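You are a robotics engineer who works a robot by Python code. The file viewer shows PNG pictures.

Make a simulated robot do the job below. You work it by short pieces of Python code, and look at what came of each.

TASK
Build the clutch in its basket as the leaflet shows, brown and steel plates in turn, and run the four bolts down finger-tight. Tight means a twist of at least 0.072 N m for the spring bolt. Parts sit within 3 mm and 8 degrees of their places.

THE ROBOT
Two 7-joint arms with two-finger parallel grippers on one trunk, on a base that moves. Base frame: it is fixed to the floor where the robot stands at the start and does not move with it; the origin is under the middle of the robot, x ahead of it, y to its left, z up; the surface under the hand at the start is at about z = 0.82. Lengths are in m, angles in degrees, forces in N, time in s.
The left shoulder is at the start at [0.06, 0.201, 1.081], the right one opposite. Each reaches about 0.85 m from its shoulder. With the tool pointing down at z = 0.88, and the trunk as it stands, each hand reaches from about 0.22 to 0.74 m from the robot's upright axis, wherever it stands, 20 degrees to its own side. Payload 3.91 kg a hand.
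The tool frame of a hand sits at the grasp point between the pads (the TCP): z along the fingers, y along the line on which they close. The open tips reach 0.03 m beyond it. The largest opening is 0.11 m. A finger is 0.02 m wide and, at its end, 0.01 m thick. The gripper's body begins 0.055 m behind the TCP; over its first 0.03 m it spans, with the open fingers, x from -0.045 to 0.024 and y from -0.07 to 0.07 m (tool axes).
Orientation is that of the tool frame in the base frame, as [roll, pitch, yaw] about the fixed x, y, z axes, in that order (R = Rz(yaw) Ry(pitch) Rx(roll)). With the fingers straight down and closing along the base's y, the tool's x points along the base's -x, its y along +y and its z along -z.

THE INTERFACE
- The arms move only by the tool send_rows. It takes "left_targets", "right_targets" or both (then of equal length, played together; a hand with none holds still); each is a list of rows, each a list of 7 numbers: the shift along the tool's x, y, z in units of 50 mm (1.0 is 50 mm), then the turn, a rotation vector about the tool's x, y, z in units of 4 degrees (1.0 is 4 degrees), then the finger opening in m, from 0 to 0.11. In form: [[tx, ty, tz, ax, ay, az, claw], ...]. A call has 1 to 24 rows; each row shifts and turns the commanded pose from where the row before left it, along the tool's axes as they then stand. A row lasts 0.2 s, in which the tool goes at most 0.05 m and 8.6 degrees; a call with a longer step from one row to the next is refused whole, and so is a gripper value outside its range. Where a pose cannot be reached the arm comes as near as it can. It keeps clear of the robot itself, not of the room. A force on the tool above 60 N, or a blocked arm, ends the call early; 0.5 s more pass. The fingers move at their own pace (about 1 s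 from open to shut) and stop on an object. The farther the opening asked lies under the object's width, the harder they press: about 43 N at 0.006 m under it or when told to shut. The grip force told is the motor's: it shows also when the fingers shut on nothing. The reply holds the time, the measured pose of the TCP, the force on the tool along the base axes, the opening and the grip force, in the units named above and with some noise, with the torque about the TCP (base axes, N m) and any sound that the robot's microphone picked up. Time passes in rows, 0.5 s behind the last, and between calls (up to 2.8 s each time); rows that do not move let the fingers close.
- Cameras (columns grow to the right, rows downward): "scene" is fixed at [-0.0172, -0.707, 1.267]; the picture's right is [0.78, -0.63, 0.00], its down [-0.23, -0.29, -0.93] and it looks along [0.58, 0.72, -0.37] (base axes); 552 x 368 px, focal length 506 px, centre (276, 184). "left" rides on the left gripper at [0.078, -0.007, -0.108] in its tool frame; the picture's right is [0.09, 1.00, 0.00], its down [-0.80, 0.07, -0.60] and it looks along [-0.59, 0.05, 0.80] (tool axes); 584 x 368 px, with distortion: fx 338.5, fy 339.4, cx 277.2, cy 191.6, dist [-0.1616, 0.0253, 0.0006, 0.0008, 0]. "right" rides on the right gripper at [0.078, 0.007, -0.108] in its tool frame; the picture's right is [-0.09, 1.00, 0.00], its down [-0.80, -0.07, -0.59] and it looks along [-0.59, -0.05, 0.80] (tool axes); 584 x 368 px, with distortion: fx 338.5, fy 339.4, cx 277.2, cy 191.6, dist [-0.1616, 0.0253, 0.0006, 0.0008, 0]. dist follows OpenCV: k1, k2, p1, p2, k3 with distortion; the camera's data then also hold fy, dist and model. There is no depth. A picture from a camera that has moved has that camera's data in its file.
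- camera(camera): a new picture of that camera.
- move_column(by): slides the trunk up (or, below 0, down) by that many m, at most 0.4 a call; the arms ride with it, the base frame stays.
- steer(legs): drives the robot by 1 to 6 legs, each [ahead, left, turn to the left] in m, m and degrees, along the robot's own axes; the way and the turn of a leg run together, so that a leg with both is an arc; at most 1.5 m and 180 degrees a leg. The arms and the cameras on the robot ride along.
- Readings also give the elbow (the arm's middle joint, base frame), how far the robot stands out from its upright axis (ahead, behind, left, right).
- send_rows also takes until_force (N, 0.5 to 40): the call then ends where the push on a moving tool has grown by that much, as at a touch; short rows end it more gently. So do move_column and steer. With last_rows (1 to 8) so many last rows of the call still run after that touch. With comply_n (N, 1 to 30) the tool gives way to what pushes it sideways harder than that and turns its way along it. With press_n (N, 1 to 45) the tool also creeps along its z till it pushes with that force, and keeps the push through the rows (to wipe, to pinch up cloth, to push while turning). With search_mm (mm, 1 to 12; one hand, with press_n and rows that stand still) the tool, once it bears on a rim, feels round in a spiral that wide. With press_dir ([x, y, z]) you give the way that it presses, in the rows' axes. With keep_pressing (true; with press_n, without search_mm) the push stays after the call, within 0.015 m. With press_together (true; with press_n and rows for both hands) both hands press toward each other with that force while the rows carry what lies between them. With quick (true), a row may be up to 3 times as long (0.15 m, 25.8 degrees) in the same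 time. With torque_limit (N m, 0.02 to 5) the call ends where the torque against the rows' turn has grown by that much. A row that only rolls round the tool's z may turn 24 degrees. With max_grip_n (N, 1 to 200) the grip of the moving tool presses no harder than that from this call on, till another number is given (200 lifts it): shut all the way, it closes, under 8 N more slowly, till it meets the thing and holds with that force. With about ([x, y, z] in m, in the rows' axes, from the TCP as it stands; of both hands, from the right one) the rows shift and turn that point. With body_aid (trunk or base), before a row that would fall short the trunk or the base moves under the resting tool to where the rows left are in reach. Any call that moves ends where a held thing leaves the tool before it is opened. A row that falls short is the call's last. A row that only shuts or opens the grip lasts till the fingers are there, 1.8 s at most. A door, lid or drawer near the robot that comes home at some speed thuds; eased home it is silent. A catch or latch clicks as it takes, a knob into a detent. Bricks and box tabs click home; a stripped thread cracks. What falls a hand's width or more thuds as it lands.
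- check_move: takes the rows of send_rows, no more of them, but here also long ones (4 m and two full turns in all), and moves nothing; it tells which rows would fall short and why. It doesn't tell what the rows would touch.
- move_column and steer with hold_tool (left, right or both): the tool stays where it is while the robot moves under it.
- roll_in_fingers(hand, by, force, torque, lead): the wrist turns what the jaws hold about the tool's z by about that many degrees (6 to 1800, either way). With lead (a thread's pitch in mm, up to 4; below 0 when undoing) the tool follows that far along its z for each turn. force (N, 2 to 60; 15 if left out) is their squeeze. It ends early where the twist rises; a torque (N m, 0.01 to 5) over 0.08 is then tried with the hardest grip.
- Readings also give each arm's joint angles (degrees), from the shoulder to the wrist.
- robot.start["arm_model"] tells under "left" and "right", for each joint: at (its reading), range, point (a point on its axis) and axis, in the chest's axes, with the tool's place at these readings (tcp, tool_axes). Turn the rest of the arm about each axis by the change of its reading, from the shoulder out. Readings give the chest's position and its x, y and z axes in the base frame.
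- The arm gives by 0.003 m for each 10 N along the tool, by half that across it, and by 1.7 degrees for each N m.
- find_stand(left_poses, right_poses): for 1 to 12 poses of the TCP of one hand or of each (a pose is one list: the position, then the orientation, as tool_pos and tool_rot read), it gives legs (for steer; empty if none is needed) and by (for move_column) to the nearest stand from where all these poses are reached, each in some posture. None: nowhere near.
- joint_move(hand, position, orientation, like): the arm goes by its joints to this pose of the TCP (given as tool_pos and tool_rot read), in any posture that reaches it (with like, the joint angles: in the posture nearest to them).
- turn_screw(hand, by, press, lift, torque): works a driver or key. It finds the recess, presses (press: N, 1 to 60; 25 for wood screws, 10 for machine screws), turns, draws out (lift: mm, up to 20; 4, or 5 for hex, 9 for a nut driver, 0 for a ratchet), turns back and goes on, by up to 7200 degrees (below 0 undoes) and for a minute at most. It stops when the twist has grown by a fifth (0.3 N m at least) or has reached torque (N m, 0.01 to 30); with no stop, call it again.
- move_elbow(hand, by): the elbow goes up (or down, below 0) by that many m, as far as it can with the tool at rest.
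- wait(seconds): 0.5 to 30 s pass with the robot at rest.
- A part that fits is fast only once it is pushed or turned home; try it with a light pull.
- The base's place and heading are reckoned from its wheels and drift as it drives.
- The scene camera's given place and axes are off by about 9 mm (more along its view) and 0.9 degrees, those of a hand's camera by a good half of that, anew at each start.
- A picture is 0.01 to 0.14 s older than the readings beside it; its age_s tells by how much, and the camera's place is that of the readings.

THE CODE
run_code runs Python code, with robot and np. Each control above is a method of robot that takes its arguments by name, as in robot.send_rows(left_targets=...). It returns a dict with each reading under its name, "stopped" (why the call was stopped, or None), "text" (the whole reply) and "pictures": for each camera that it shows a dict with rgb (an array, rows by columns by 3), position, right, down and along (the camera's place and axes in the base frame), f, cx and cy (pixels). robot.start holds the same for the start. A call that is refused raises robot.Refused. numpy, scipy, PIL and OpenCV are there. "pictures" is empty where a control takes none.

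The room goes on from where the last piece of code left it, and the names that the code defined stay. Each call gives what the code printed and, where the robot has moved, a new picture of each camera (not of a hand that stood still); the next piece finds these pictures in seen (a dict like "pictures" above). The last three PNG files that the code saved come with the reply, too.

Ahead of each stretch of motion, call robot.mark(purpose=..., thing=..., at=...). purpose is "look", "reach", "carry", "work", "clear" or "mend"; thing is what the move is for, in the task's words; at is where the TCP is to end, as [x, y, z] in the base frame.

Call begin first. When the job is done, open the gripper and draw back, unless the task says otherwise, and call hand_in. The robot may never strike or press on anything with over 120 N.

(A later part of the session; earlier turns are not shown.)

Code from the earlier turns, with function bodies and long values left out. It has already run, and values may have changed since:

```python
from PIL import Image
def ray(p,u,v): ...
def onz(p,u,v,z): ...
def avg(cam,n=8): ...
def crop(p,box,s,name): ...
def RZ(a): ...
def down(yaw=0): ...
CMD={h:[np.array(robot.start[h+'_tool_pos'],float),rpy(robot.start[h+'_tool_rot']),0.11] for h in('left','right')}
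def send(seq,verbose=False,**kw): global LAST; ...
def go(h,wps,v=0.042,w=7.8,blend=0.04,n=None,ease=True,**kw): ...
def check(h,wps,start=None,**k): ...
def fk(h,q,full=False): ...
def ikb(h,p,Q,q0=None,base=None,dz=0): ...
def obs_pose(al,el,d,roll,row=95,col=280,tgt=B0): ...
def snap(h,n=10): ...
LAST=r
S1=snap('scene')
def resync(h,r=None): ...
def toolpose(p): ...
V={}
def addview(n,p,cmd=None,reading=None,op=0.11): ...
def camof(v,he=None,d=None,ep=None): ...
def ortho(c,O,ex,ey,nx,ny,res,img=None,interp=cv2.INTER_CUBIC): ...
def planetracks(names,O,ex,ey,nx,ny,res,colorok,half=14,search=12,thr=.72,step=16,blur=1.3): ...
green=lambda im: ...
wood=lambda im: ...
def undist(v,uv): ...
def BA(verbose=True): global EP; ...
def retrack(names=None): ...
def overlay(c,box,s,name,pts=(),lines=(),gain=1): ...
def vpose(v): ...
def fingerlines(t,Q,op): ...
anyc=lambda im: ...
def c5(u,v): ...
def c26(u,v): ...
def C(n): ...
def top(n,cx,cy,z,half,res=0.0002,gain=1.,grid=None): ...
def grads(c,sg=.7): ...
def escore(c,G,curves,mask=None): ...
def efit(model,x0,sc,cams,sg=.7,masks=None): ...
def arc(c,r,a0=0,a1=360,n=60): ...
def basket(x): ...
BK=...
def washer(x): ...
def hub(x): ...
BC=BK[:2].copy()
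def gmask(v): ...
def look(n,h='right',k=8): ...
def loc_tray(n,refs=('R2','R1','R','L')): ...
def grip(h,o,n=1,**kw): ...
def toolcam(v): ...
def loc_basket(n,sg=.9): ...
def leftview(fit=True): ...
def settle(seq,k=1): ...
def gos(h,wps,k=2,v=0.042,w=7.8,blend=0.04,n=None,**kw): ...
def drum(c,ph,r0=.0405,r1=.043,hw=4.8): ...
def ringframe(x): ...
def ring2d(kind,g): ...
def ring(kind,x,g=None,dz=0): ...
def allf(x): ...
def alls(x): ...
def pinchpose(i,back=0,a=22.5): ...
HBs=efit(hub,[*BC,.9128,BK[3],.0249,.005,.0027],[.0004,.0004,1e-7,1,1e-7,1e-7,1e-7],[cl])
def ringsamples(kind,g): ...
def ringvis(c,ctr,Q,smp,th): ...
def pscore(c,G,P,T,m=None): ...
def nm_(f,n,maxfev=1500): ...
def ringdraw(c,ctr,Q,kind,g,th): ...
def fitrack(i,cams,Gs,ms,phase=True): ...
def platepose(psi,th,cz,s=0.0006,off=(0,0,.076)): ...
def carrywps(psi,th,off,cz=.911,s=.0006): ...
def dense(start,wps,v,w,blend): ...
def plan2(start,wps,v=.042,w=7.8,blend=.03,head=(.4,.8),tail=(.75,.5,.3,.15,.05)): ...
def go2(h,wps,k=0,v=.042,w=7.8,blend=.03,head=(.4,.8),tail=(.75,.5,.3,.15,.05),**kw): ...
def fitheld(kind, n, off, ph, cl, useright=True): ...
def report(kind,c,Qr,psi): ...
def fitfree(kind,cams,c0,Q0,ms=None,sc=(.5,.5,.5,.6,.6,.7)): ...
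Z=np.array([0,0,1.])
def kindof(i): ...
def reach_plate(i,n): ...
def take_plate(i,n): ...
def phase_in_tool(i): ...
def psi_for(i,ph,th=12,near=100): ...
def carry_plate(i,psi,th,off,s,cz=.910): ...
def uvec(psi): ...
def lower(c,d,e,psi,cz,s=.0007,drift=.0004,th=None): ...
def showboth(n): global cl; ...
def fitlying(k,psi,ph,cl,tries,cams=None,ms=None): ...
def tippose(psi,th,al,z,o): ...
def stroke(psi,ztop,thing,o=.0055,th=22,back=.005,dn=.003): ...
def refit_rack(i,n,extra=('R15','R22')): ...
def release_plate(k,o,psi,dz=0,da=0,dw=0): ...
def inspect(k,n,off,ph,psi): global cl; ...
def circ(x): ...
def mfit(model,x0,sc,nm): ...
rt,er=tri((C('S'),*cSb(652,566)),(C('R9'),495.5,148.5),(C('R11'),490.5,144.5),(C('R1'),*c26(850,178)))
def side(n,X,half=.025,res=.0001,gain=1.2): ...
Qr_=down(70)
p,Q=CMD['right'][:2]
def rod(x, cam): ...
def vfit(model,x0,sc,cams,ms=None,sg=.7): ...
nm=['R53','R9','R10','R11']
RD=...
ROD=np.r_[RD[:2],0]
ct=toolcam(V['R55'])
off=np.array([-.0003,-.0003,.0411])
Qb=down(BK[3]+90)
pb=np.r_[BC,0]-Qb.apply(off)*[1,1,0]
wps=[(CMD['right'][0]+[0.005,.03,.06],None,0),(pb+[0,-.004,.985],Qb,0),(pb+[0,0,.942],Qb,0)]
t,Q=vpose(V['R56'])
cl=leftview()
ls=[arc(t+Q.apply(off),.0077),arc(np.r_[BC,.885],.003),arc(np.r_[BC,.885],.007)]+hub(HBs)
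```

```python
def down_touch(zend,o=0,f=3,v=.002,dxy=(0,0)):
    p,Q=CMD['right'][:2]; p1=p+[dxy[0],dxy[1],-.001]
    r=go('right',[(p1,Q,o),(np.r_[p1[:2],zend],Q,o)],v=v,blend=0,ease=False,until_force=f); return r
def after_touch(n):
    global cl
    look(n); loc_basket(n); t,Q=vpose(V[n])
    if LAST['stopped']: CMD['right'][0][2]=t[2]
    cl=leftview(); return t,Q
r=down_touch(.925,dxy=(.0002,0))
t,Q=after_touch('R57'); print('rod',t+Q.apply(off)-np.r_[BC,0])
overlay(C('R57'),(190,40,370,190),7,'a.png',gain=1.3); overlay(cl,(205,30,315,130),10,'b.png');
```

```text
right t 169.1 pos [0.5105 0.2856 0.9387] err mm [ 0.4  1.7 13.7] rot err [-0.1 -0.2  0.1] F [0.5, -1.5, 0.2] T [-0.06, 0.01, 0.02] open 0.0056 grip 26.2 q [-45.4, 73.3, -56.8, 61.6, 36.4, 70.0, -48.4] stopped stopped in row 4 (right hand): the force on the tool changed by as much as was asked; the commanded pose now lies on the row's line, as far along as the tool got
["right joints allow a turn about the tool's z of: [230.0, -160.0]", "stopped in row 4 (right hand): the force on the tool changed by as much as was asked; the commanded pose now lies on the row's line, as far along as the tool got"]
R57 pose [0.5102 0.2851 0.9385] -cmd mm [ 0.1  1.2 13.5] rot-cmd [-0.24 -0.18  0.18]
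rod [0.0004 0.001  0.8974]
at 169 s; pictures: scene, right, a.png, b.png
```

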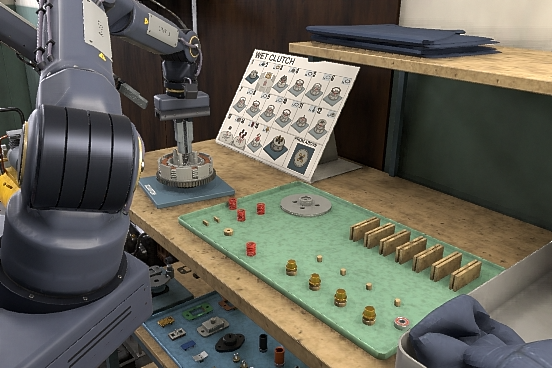

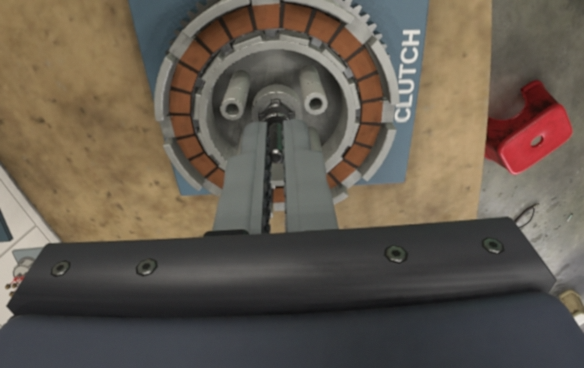

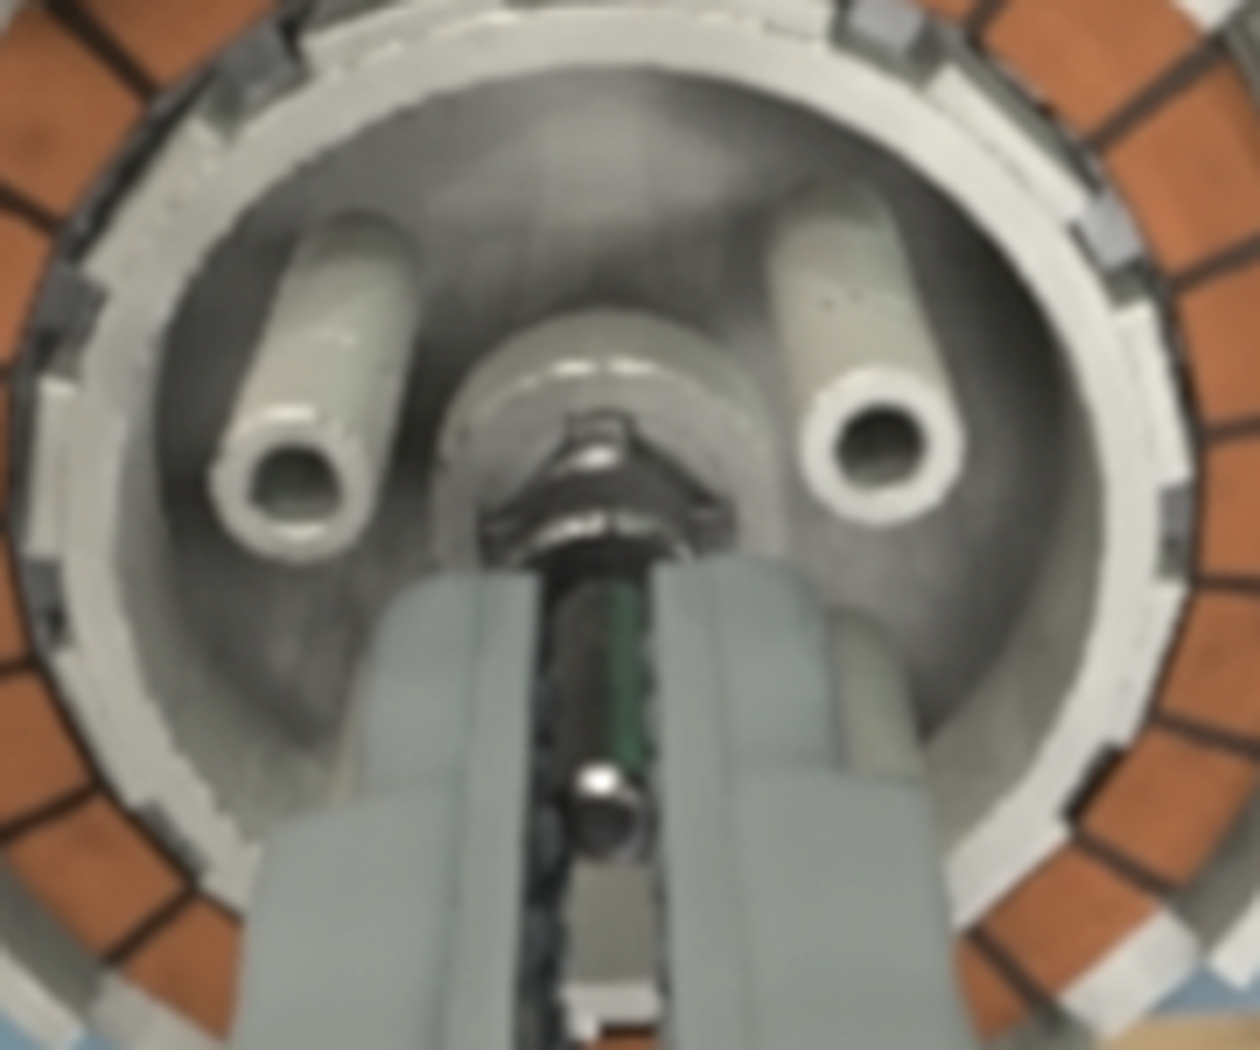

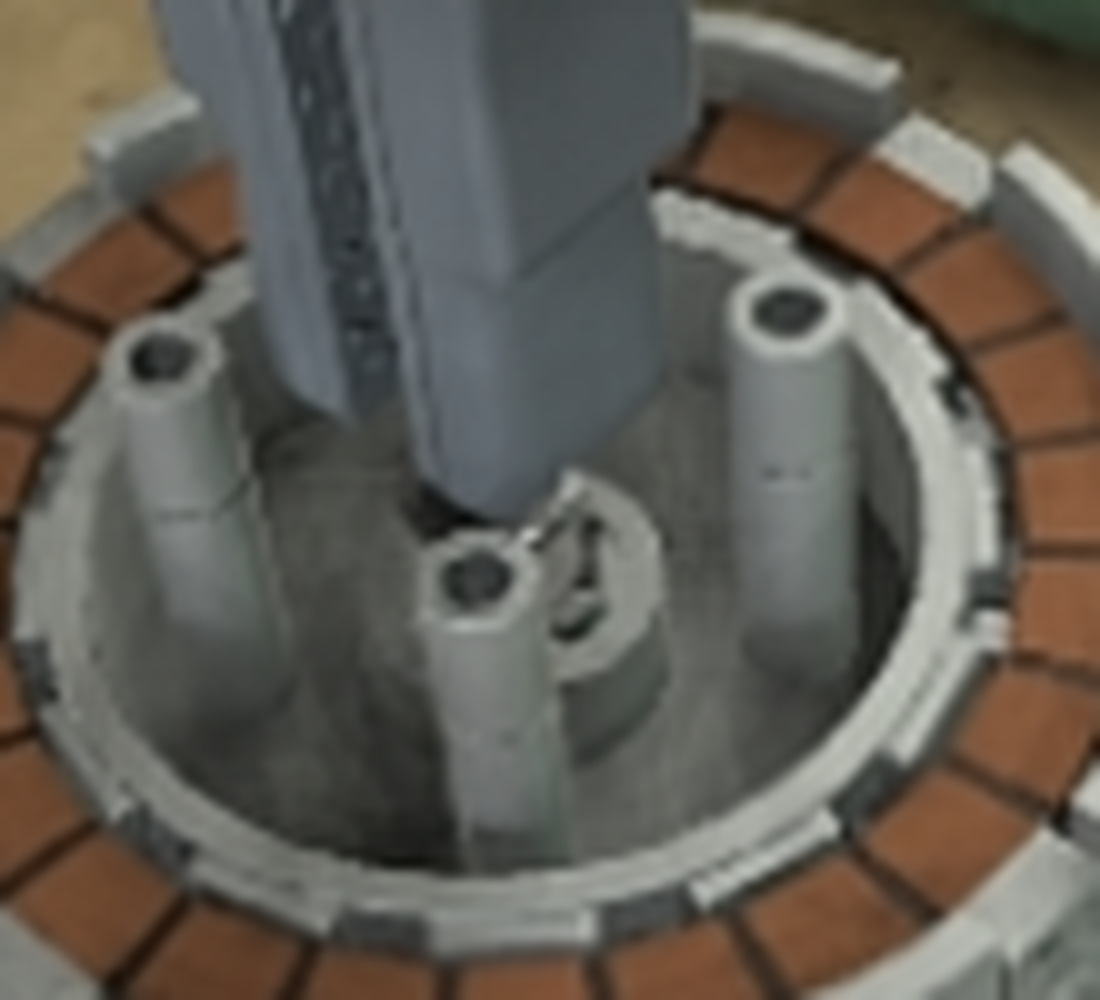

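```python
p,Q=CMD['right'][:2]; p1=p+[-.0002,-.0009,0]
r=go('right',[(p1,Q,0),(p1-Z*.001,Q,0),(np.r_[p1[:2],.925],Q,0)],v=.0015,blend=0,ease=False,until_force=3)
t,Q=after_touch('R58'); print('rod',t+Q.apply(off)-np.r_[BC,0])
overlay(C('R58'),(190,40,370,190),7,'a.png',gain=1.3);
```

```text
right t 171.5 pos [0.5081 0.2841 0.9296] err mm [-1.8  1.1  4.6] rot err [-0.  -0.2  0.1] F [1.4, -0.2, -0.8] T [-0.03, -0.01, 0.03] open 0.0056 grip 26.6 q [-45.2, 73.8, -56.2, 62.5, 36.6, 68.5, -48.7] stopped stopped in row 10 (right hand): the force on the tool changed by as much as was asked; the commanded pose now lies on the row's line, as far along as the tool got
["right joints allow a turn about the tool's z of: [230.0, -160.0]", "stopped in row 10 (right hand): the force on the tool changed by as much as was asked; the commanded pose now lies on the row's line, as far along as the tool got"]
R58 pose [0.5096 0.2839 0.9287] -cmd mm [-0.3  0.9  3.7] rot-cmd [ 0.02 -0.25  0.11]
rod [-0.0002  0.0001  0.8876]
at 171 s; pictures: scene, right, a.png
```

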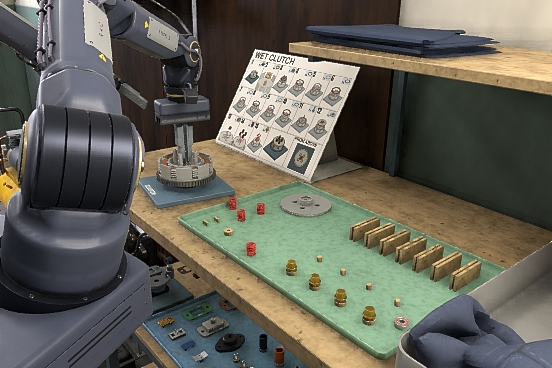

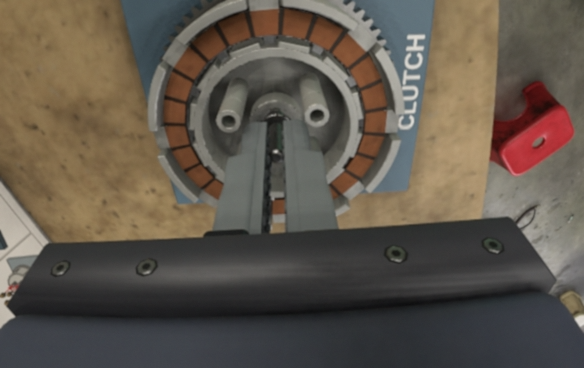

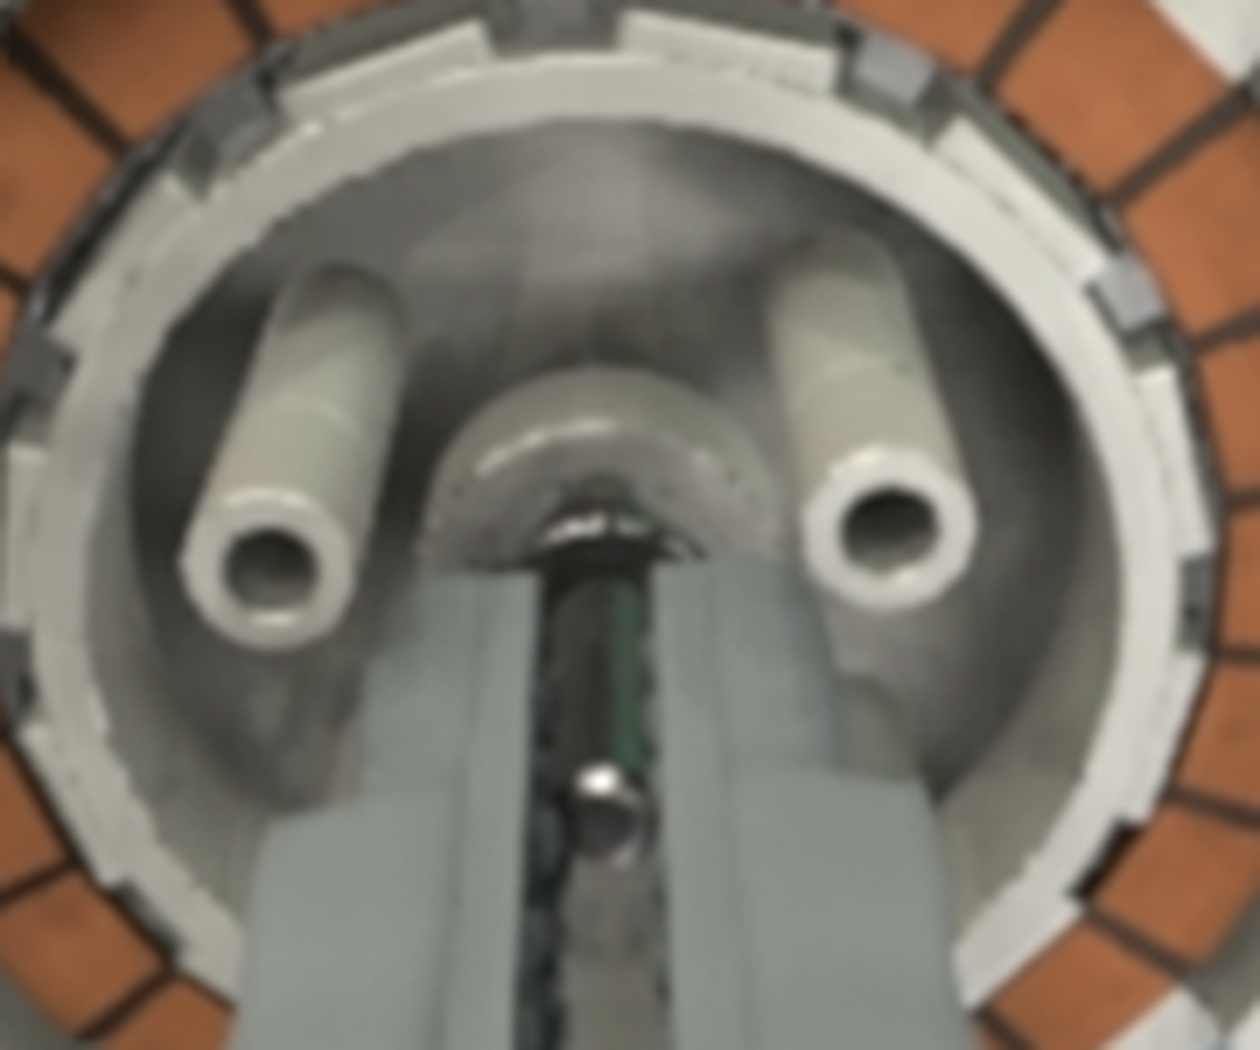

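```python
CMD['right'][0][:2]=CMD['right'][0][:2]+[-.0002,.0006]
nm=['L','R1','R15','R16','R28','R53']
Image.fromarray(np.hstack([top(n,.661,.038,.828,.062,.00025,grid=[.056,.025]) for n in('L','R1','R15')])).save('a.png')
def pplate(x,cam=None):  # cx,cy,ztop,phase,R,hole r,boss z,boss R,pocket R
    c=np.array(x[:3]); b=np.r_[x[:2],x[6]]
    return [arc(c,x[4],n=80)]+[arc(c+.025*np.array([np.cos(np.radians(x[3]+45+90*k)),np.sin(np.radians(x[3]+45+90*k)),0]),x[5],n=24) for k in range(4)]+[arc(b,x[7],n=40),arc(b,x[8],n=36)]
cams=[C(n) for n in nm]; ms=[gmask(V[n]) for n in nm]; Gs=[grads(c) for c in cams]
x0=[.6615,.038,.8275,0,.056,.0058,.841,.0145,.0113]
sc=[(sum(escore(c,G,pplate(np.r_[x0[:3],ph,x0[4:]])[1:5],m) for c,G,m in zip(cams,Gs,ms)),ph) for ph in range(-45,45,3)]; x0[3]=max(sc)[1]
PP=vfit(pplate,x0,[.0005,.0005,.0007,1,.0005,.0003,.0007,.0004,.0004],cams,ms); PP=vfit(pplate,PP,[.0003,.0003,.0005,1,.0003,.0003,.0005,.0003,.0003],cams,ms); print(PP)
overlay(C('R15'),(410,0,584,110),8,'b.png',lines=pplate(PP),gain=1.3);
```

```text
[  0.6632   0.039    0.8296 -13.7194   0.0547   0.0051   0.8395   0.0128   0.0127]
at 171 s; pictures: a.png, b.png
```

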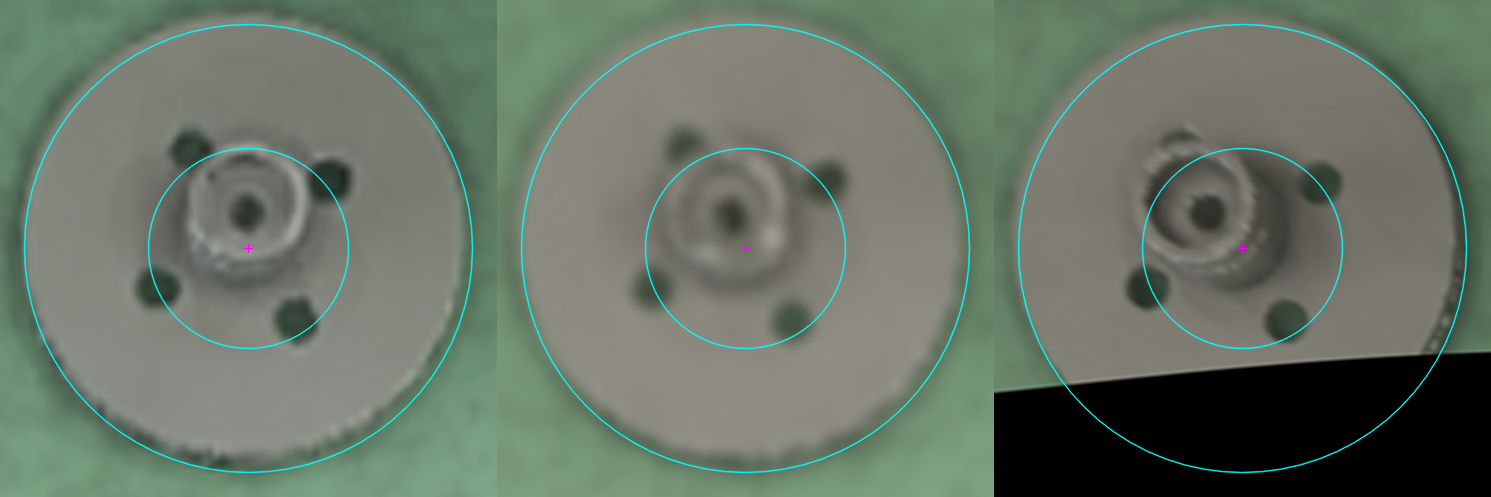

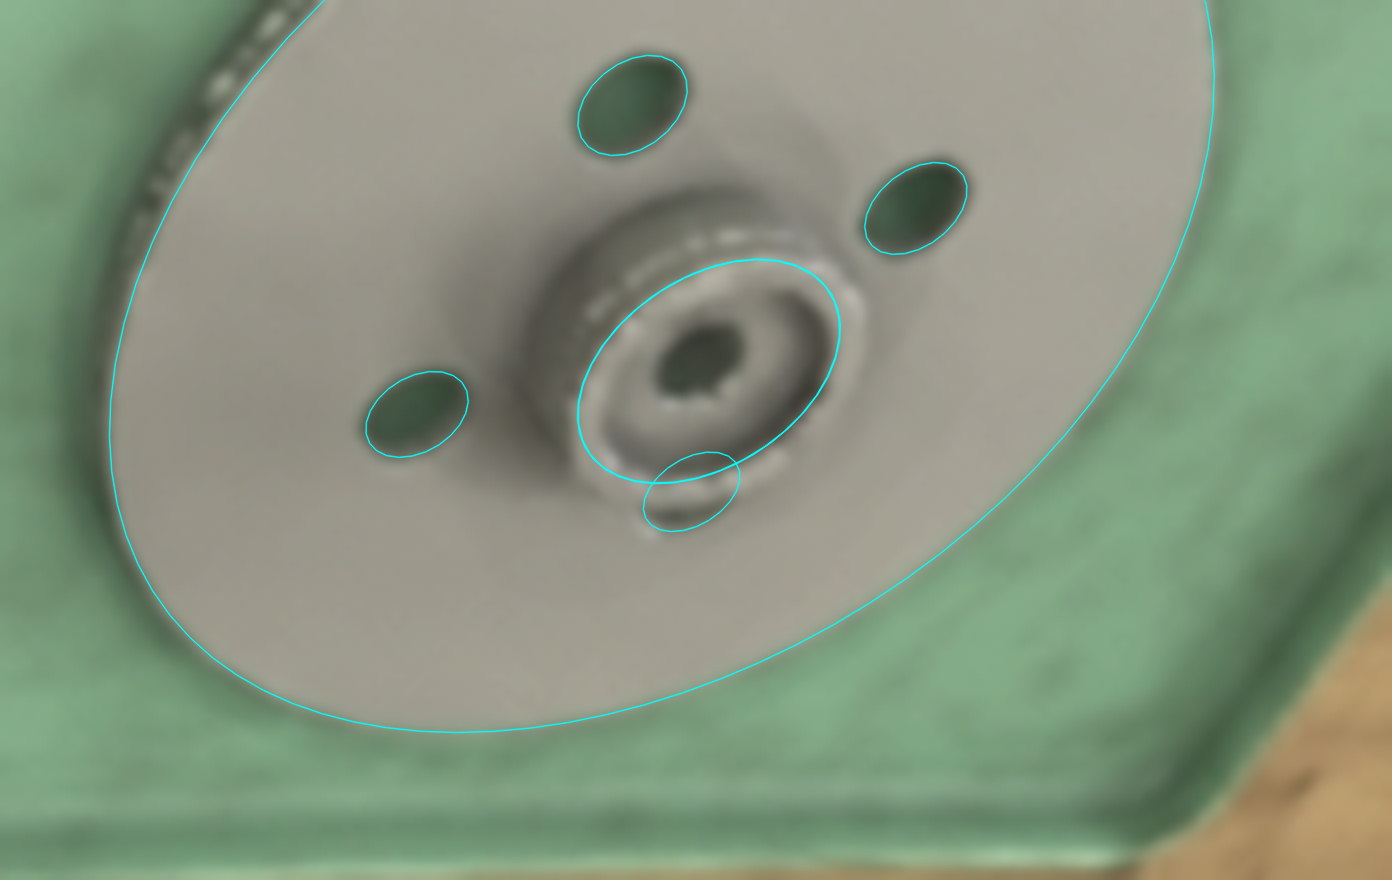

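```python
def letgo(o,up,thing):
    p,Q=CMD['right'][:2]; robot.mark(purpose='clear',thing=thing,at=list(p+Z*up))
    return send({'right':[(p,Q,o),(p+Z*up*.1,Q,o),(p+Z*up*.45,Q,o),(p+Z*up,Q,o)]})
letgo(.013,.024,'push rod')
cl=leftview(); overlay(cl,(205,30,315,130),8,'b.png')
PC=np.r_[PP[:2],0]; Qp=down(PP[3]+90)
wps=[(CMD['right'][0]+[.005,-.01,.015],None,.02),(PC+[-.01,.02,.935],Qp,.044),(PC+[0,0,.88],Qp,.044)]
check('right',wps)
robot.mark(purpose='reach',thing='pressure plate',at=list(PC+[0,0,.861]))
r=go2('right',wps,k=1)
look('R59'); loc_tray('R59')
PP[6:]=[.8415,.0142,.0115]
nm=['R59','R15','R16','L']
PP=vfit(pplate,PP,[.0003,.0003,.0005,.7,.0003,.0002,.0005,.0002,.0002],[C(n) for n in nm],[gmask(V[n]) for n in nm]); print(PP)
overlay(C('R59'),(130,0,430,230),4.5,'a.png',lines=pplate(PP),gain=1.2);
```

```text
right t 173.3 pos [0.509  0.2845 0.9536] err mm [-0.7  0.9  0.9] rot err [-0.  -0.2  0.1] F [-0.1, 1.2, 0.5] T [0.02, -0.01, -0.01] open 0.0126 grip 0.0 q [-45.7, 71.8, -56.7, 61.3, 35.2, 71.3, -47.9] stopped None
["right joints allow a turn about the tool's z of: [230.0, -160.0]"]
every row is in reach
right t 175.2 pos [0.618  0.1155 0.9442] err mm [-45.2  76.5  64.2] rot err [0.  0.2 1.4] F [0.5, -0.2, -0.7] T [-0.03, 0.01, -0.02] open 0.0416 grip 0.1 q [-29.4, 63.2, -59.2, 69.1, 33.5, 66.5, -67.8] stopped stopped in row 8 (right hand): the arm was blocked (hand on something outside); the commanded pose is now the measured one
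["right joints allow a turn about the tool's z of: [250.0, -140.0]", 'the right wrist leant on something, up to 26 N', 'stops so far: 1', 'stopped in row 8 (right hand): the arm was blocked (hand on something outside); the commanded pose is now the measured one']
R59 70 res 0.4 pose [0.6183 0.115  0.9441] -cmd mm [-44.9  76.   64.1] rot-cmd [-0.03  0.07  1.29]
[  0.6634   0.0393   0.8293 -13.6492   0.0549   0.0053   0.8412   0.0145   0.0111]
at 175 s; pictures: scene, right, b.png, a.png
```

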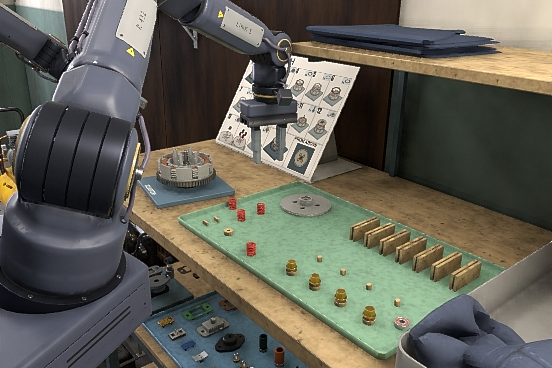

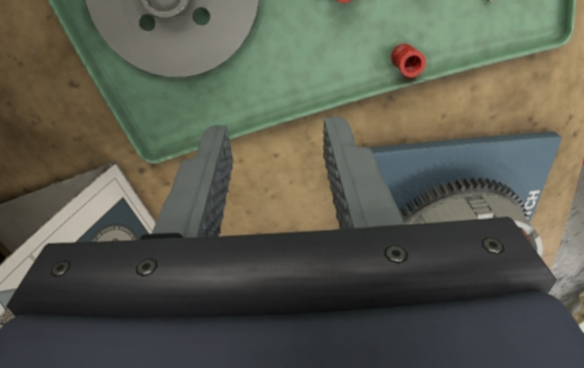

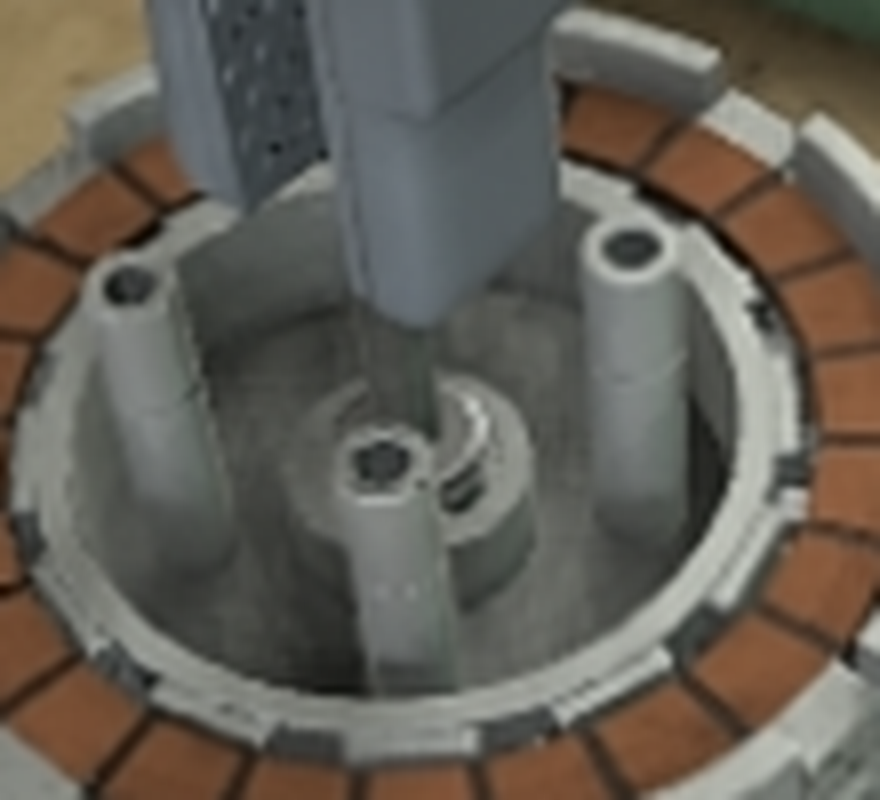

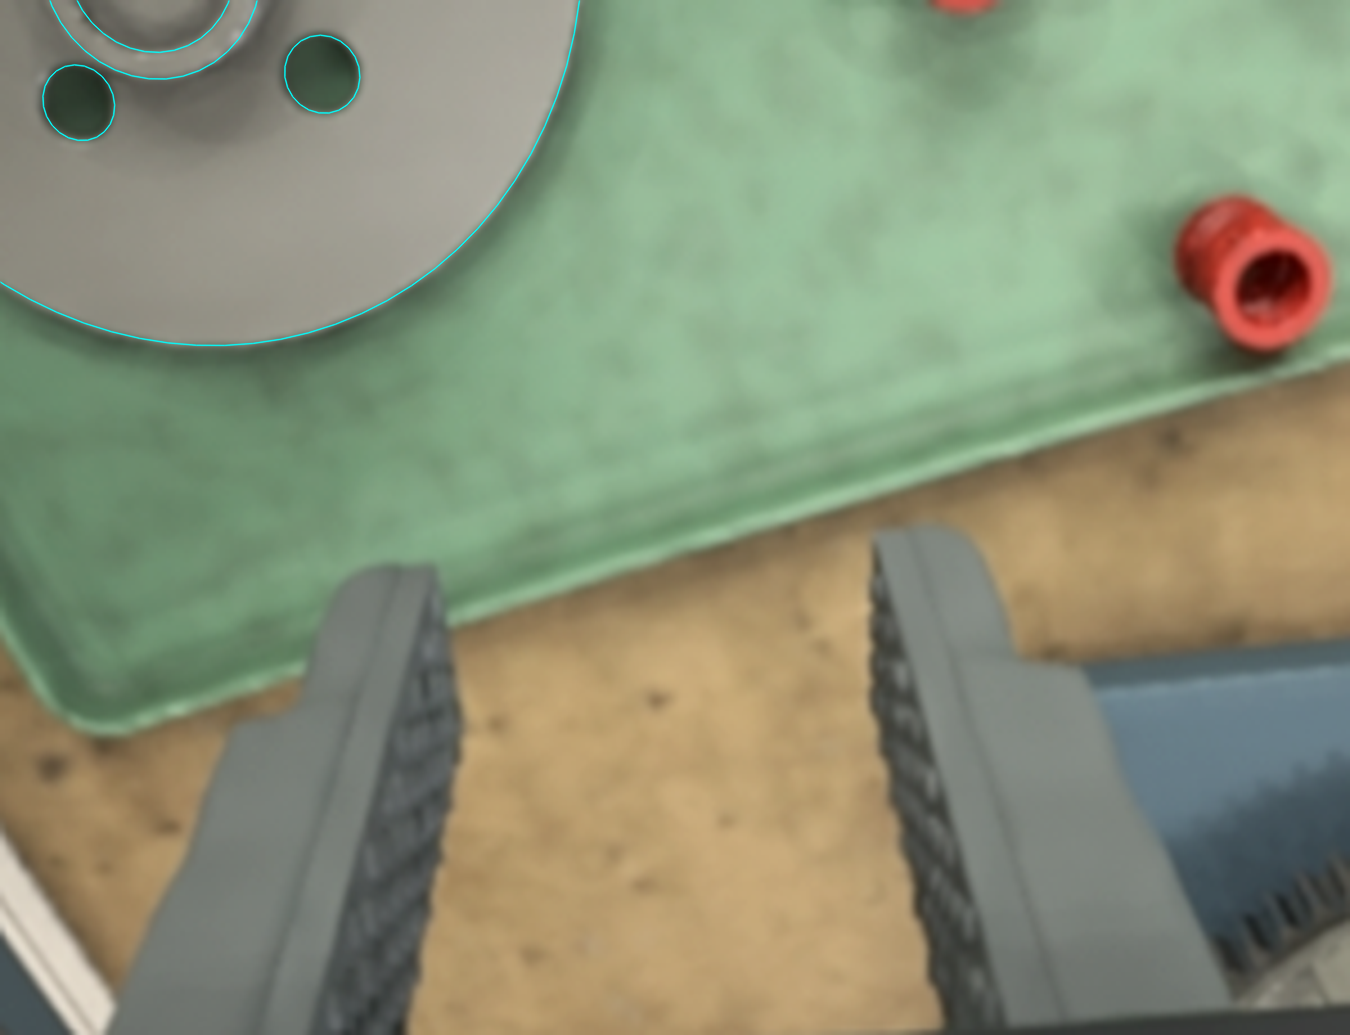

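```python
print(LAST['text'])
resync('right'); CMD['right'][0]=vpose(V['R59'])[0].copy(); CMD['right'][1]=vpose(V['R59'])[1]; CMD['right'][2]=.042
Sn=avg('scene'); crop(Sn,(220,0,420,130),7,'a.png'); crop(S1,(220,0,552,190),4.5,'b.png')
cS=C('S')
for u,v in((289,44),(289,52),(420,57),(420,67),(551,71),(551,84)):
    o,d_=ray(cS,u,v); print((u,v),[ (o+d_*(x-o[0])/d_[0]).round(3).tolist() for x in(.66,.68,.70,.72)])
print('post foot',onz(cS,388,172,.82),onz(cS,397,175,.82))
P_,Q_,pts=fk('right',LAST['right_joint angles'],True); print(RZ(30.3).apply(pts)+[.0027,.0008,1.0803])
```

```text
t: 175.2
left_tool_pos: [0.4109, 0.3946, 1.0085]
left_tool_rot: [-167.2, -58.2, -71.5]
left_force: [0.0, -0.4, 0.4]
left_wrist_torque: [-0.02, 0.02, -0.01]
left_opening: 0.11
left_grasp_force: 0.1
left_joint angles: [13.5, 43.7, 5.1, 80.9, 39.3, 65.7, 55.1]
left_elbow: [0.0778, 0.4346, 1.2918]
right_tool_pos: [0.618, 0.1155, 0.9442]
right_tool_rot: [179.8, 0.0, -102.3]
right_force: [0.5, -0.2, -0.7]
right_wrist_torque: [-0.03, 0.01, -0.02]
right_opening: 0.0416
right_grasp_force: 0.1
right_joint angles: [-29.4, 63.2, -59.2, 69.1, 33.5, 66.5, -67.8]
right_elbow: [0.3411, 0.063, 1.2761]
right joints allow a turn about the tool's z of: [250.0, -140.0]
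the right wrist leant on something, up to 26 N
trunk travel left (down, up): [-0.525, 0.065]
robot x, y, heading: [0.0042, 0.0002, 30.3]
stands out: [0.65, 0.287, 0.405, 0.294]
chest position: [0.0009, 0.0011, 1.0804]
chest axes: [[0.8632, 0.5049, -0.0015], [-0.5049, 0.8632, -0.0016], [0.0005, 0.0021, 1.0]]
stops so far: 1
stopped in row 8 (right hand): the arm was blocked (hand on something outside); the commanded pose is now the measured one
(289, 44) [[0.66, 0.104, 1.155], [0.68, 0.128, 1.152], [0.7, 0.152, 1.148], [0.72, 0.176, 1.145]]
(289, 52) [[0.66, 0.103, 1.139], [0.68, 0.127, 1.136], [0.7, 0.151, 1.132], [0.72, 0.175, 1.128]]
(420, 57) [[0.66, -0.212, 1.165], [0.68, -0.198, 1.162], [0.7, -0.183, 1.159], [0.72, -0.168, 1.156]]
(420, 67) [[0.66, -0.214, 1.15], [0.68, -0.2, 1.147], [0.7, -0.185, 1.143], [0.72, -0.171, 1.14]]
(551, 71) [[0.66, -0.41, 1.17], [0.68, -0.401, 1.167], [0.7, -0.392, 1.164], [0.72, -0.384, 1.162]]
(551, 84) [[0.66, -0.413, 1.154], [0.68, -0.404, 1.151], [0.7, -0.396, 1.148], [0.72, -0.387, 1.144]]
post foot [0.9819 0.079  0.82  ] [0.9832 0.0509 0.82  ]
[[ 0.1269 -0.0955  0.9295]
 [ 0.1546 -0.1431  1.0807]
 [ 0.2094 -0.0809  1.139 ]
 [ 0.3374  0.0645  1.2749]
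 [ 0.4277  0.0802  1.2352]
 [ 0.6193  0.1138  1.1506]
 [ 0.6193  0.1141  1.0806]]
at 175 s; pictures: a.png, b.png
```

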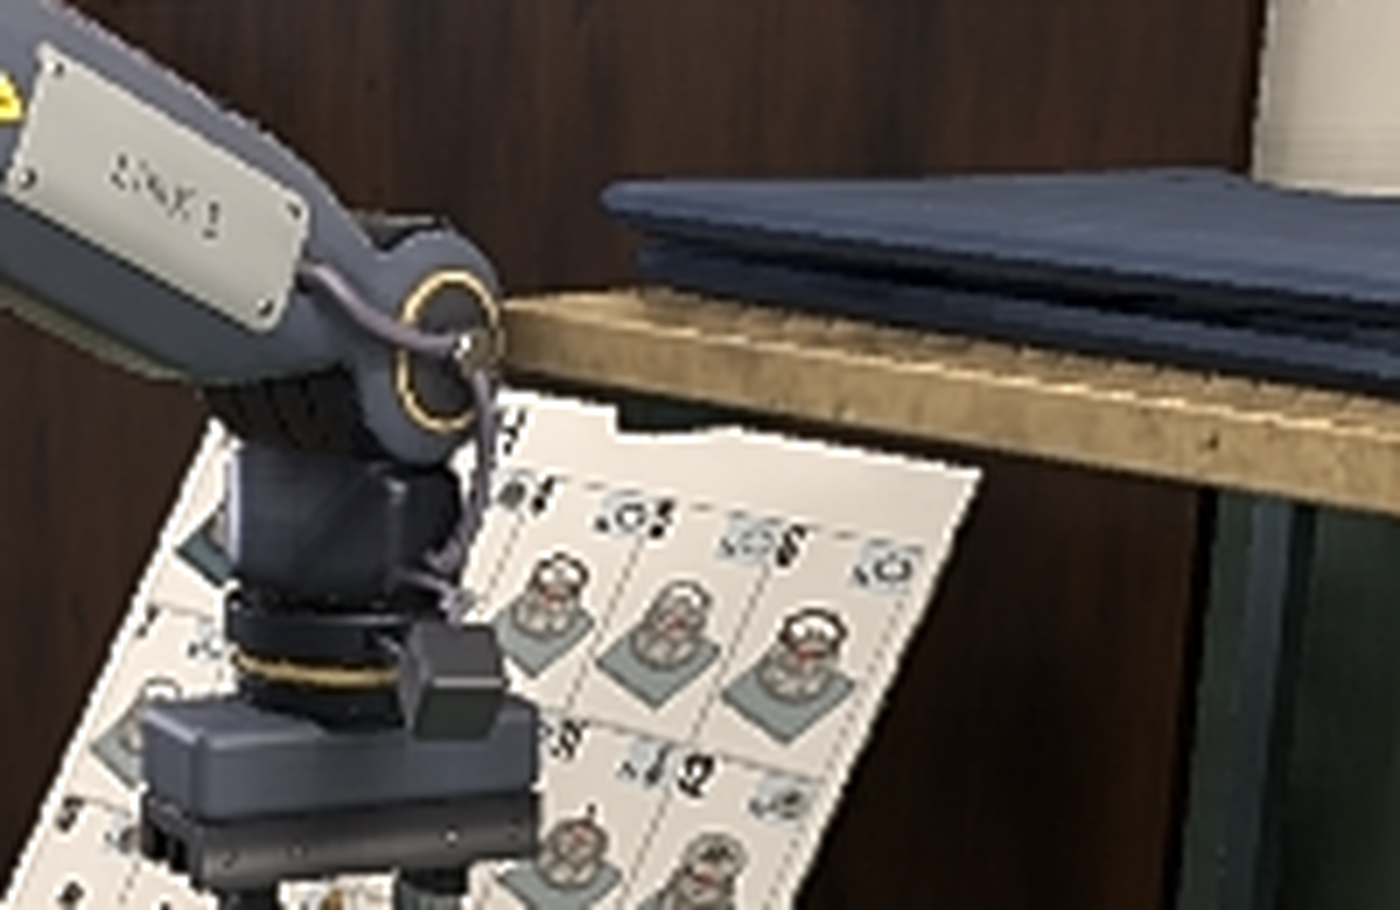

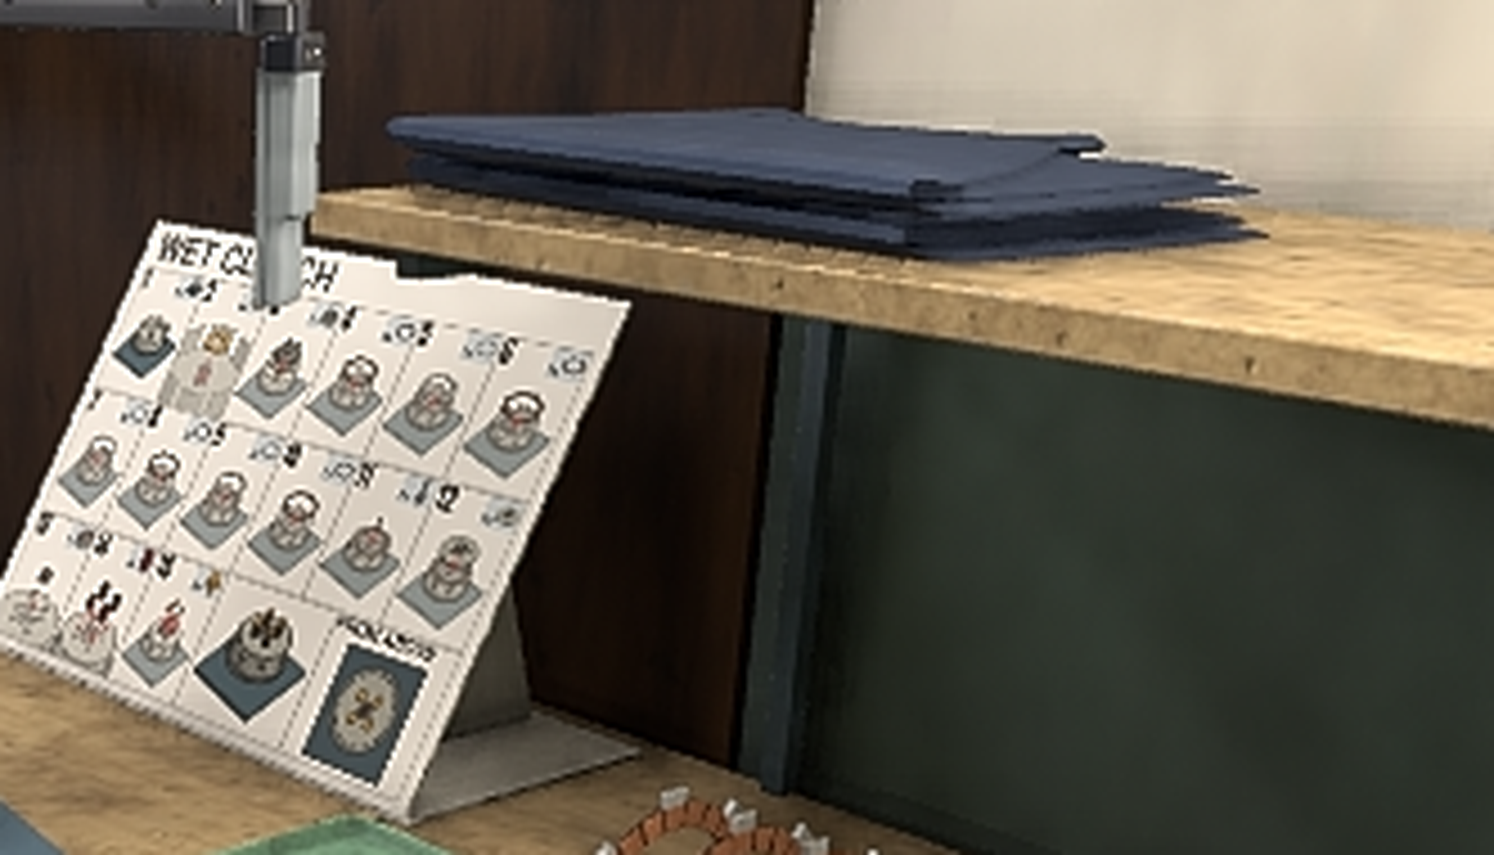

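```python
c=dict(cS); c['rgb']=Sn['rgb']; Wc=np.array([.6183,.115,.9441+.205]); ax=np.array([-np.sin(np.radians(10)),np.cos(np.radians(10)),0]); fw=np.array([ax[1],-ax[0],0])
a=np.radians(np.arange(0,361,10))[:,None]
ls=[Wc+ax*s+r*(np.cos(a)*fw+np.sin(a)*Z) for s,r in((-.045,.022),(-.045,.035),(0,.045))]
overlay(c,(245,15,335,85),14,'a.png',lines=ls,pts=[Wc],gain=1.8)
for u,v in((290.2,43.3),(290.2,51.7),(388.4,59.1),(551.5,81.3),(551.5,94.6),(307.8,61.2),(312,61.7),(324,61)):
    o,d_=ray(cS,u,v); print((u,v),[ (o+d_*(x-o[0])/d_[0]).round(3).tolist() for x in(.64,.66,.68,.70,.75)])
overlay(C('L1'),(0,0,120,260),4,'b.png',gain=3,lines=[np.linspace([.982,y,.82],[.982,y,1.14],20) for y in(.051,.079)]);
```

```text
(290.2, 43.3) [[0.64, 0.076, 1.16], [0.66, 0.1, 1.157], [0.68, 0.124, 1.153], [0.7, 0.148, 1.15], [0.75, 0.207, 1.142]]
(290.2, 51.7) [[0.64, 0.075, 1.144], [0.66, 0.099, 1.14], [0.68, 0.123, 1.137], [0.7, 0.147, 1.133], [0.75, 0.207, 1.124]]
(388.4, 59.1) [[0.64, -0.167, 1.158], [0.66, -0.151, 1.155], [0.68, -0.135, 1.152], [0.7, -0.118, 1.148], [0.75, -0.077, 1.14]]
(551.5, 81.3) [[0.64, -0.421, 1.161], [0.66, -0.413, 1.158], [0.68, -0.404, 1.155], [0.7, -0.396, 1.151], [0.75, -0.374, 1.143]]
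(551.5, 94.6) [[0.64, -0.425, 1.145], [0.66, -0.416, 1.142], [0.68, -0.408, 1.138], [0.7, -0.4, 1.134], [0.75, -0.378, 1.125]]
(307.8, 61.2) [[0.64, 0.023, 1.132], [0.66, 0.045, 1.128], [0.68, 0.068, 1.124], [0.7, 0.09, 1.12], [0.75, 0.146, 1.11]]
(312, 61.7) [[0.64, 0.011, 1.133], [0.66, 0.033, 1.129], [0.68, 0.055, 1.125], [0.7, 0.077, 1.12], [0.75, 0.132, 1.11]]
(324, 61) [[0.64, -0.021, 1.138], [0.66, 0.0, 1.134], [0.68, 0.021, 1.13], [0.7, 0.042, 1.126], [0.75, 0.094, 1.116]]
at 175 s; pictures: a.png, b.png
```

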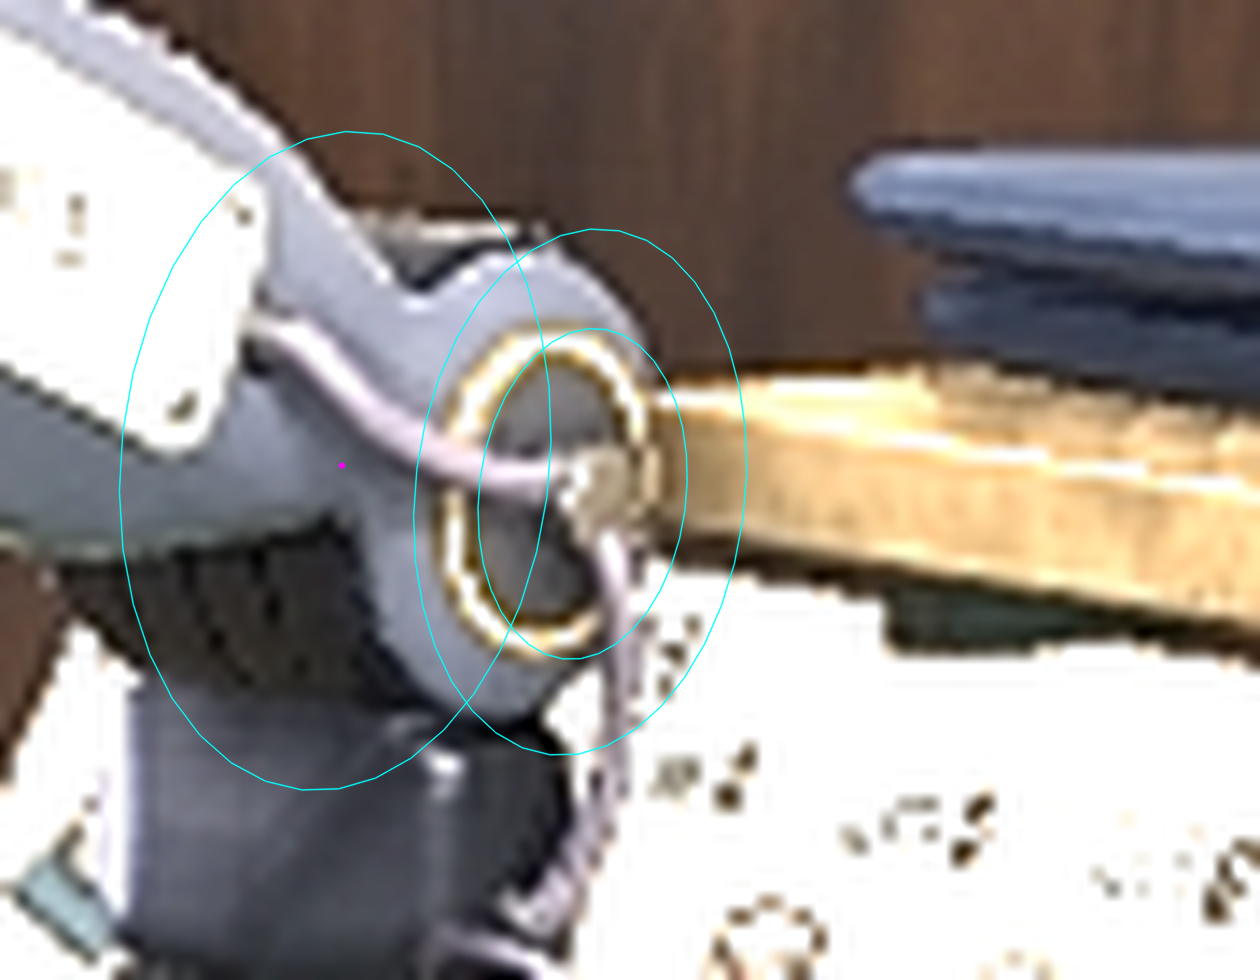

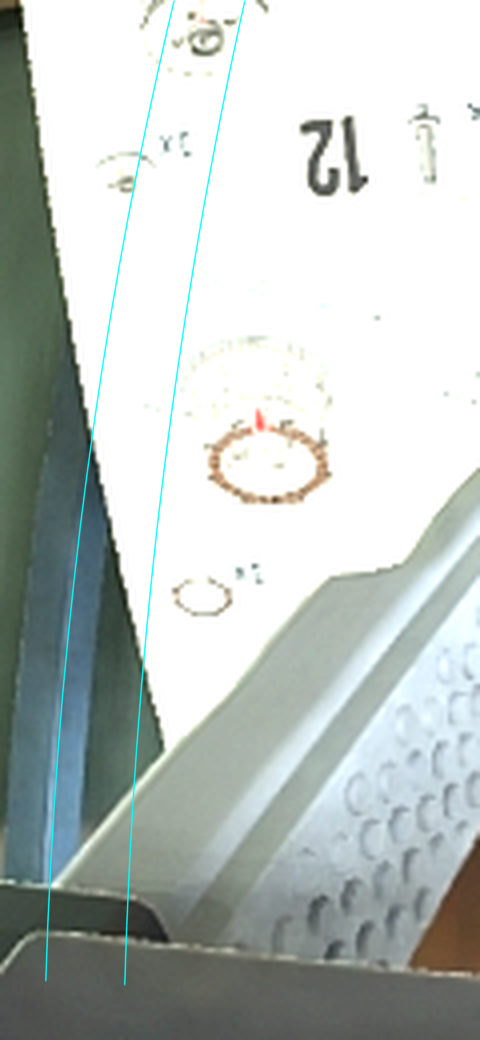

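```python
from PIL import Image
for c in ['scene','right','left']:
    r=robot.camera(camera=c)
    p=r['pictures'][c]
    Image.fromarray(p['rgb']).resize((p['rgb'].shape[1]*2,p['rgb'].shape[0]*2),Image.LANCZOS).save(f'/tmp/now_{c}.png')
print(r['text'])
```

```text
taken
at 175 s; pictures: now_scene.png, now_right.png, now_left.png
```

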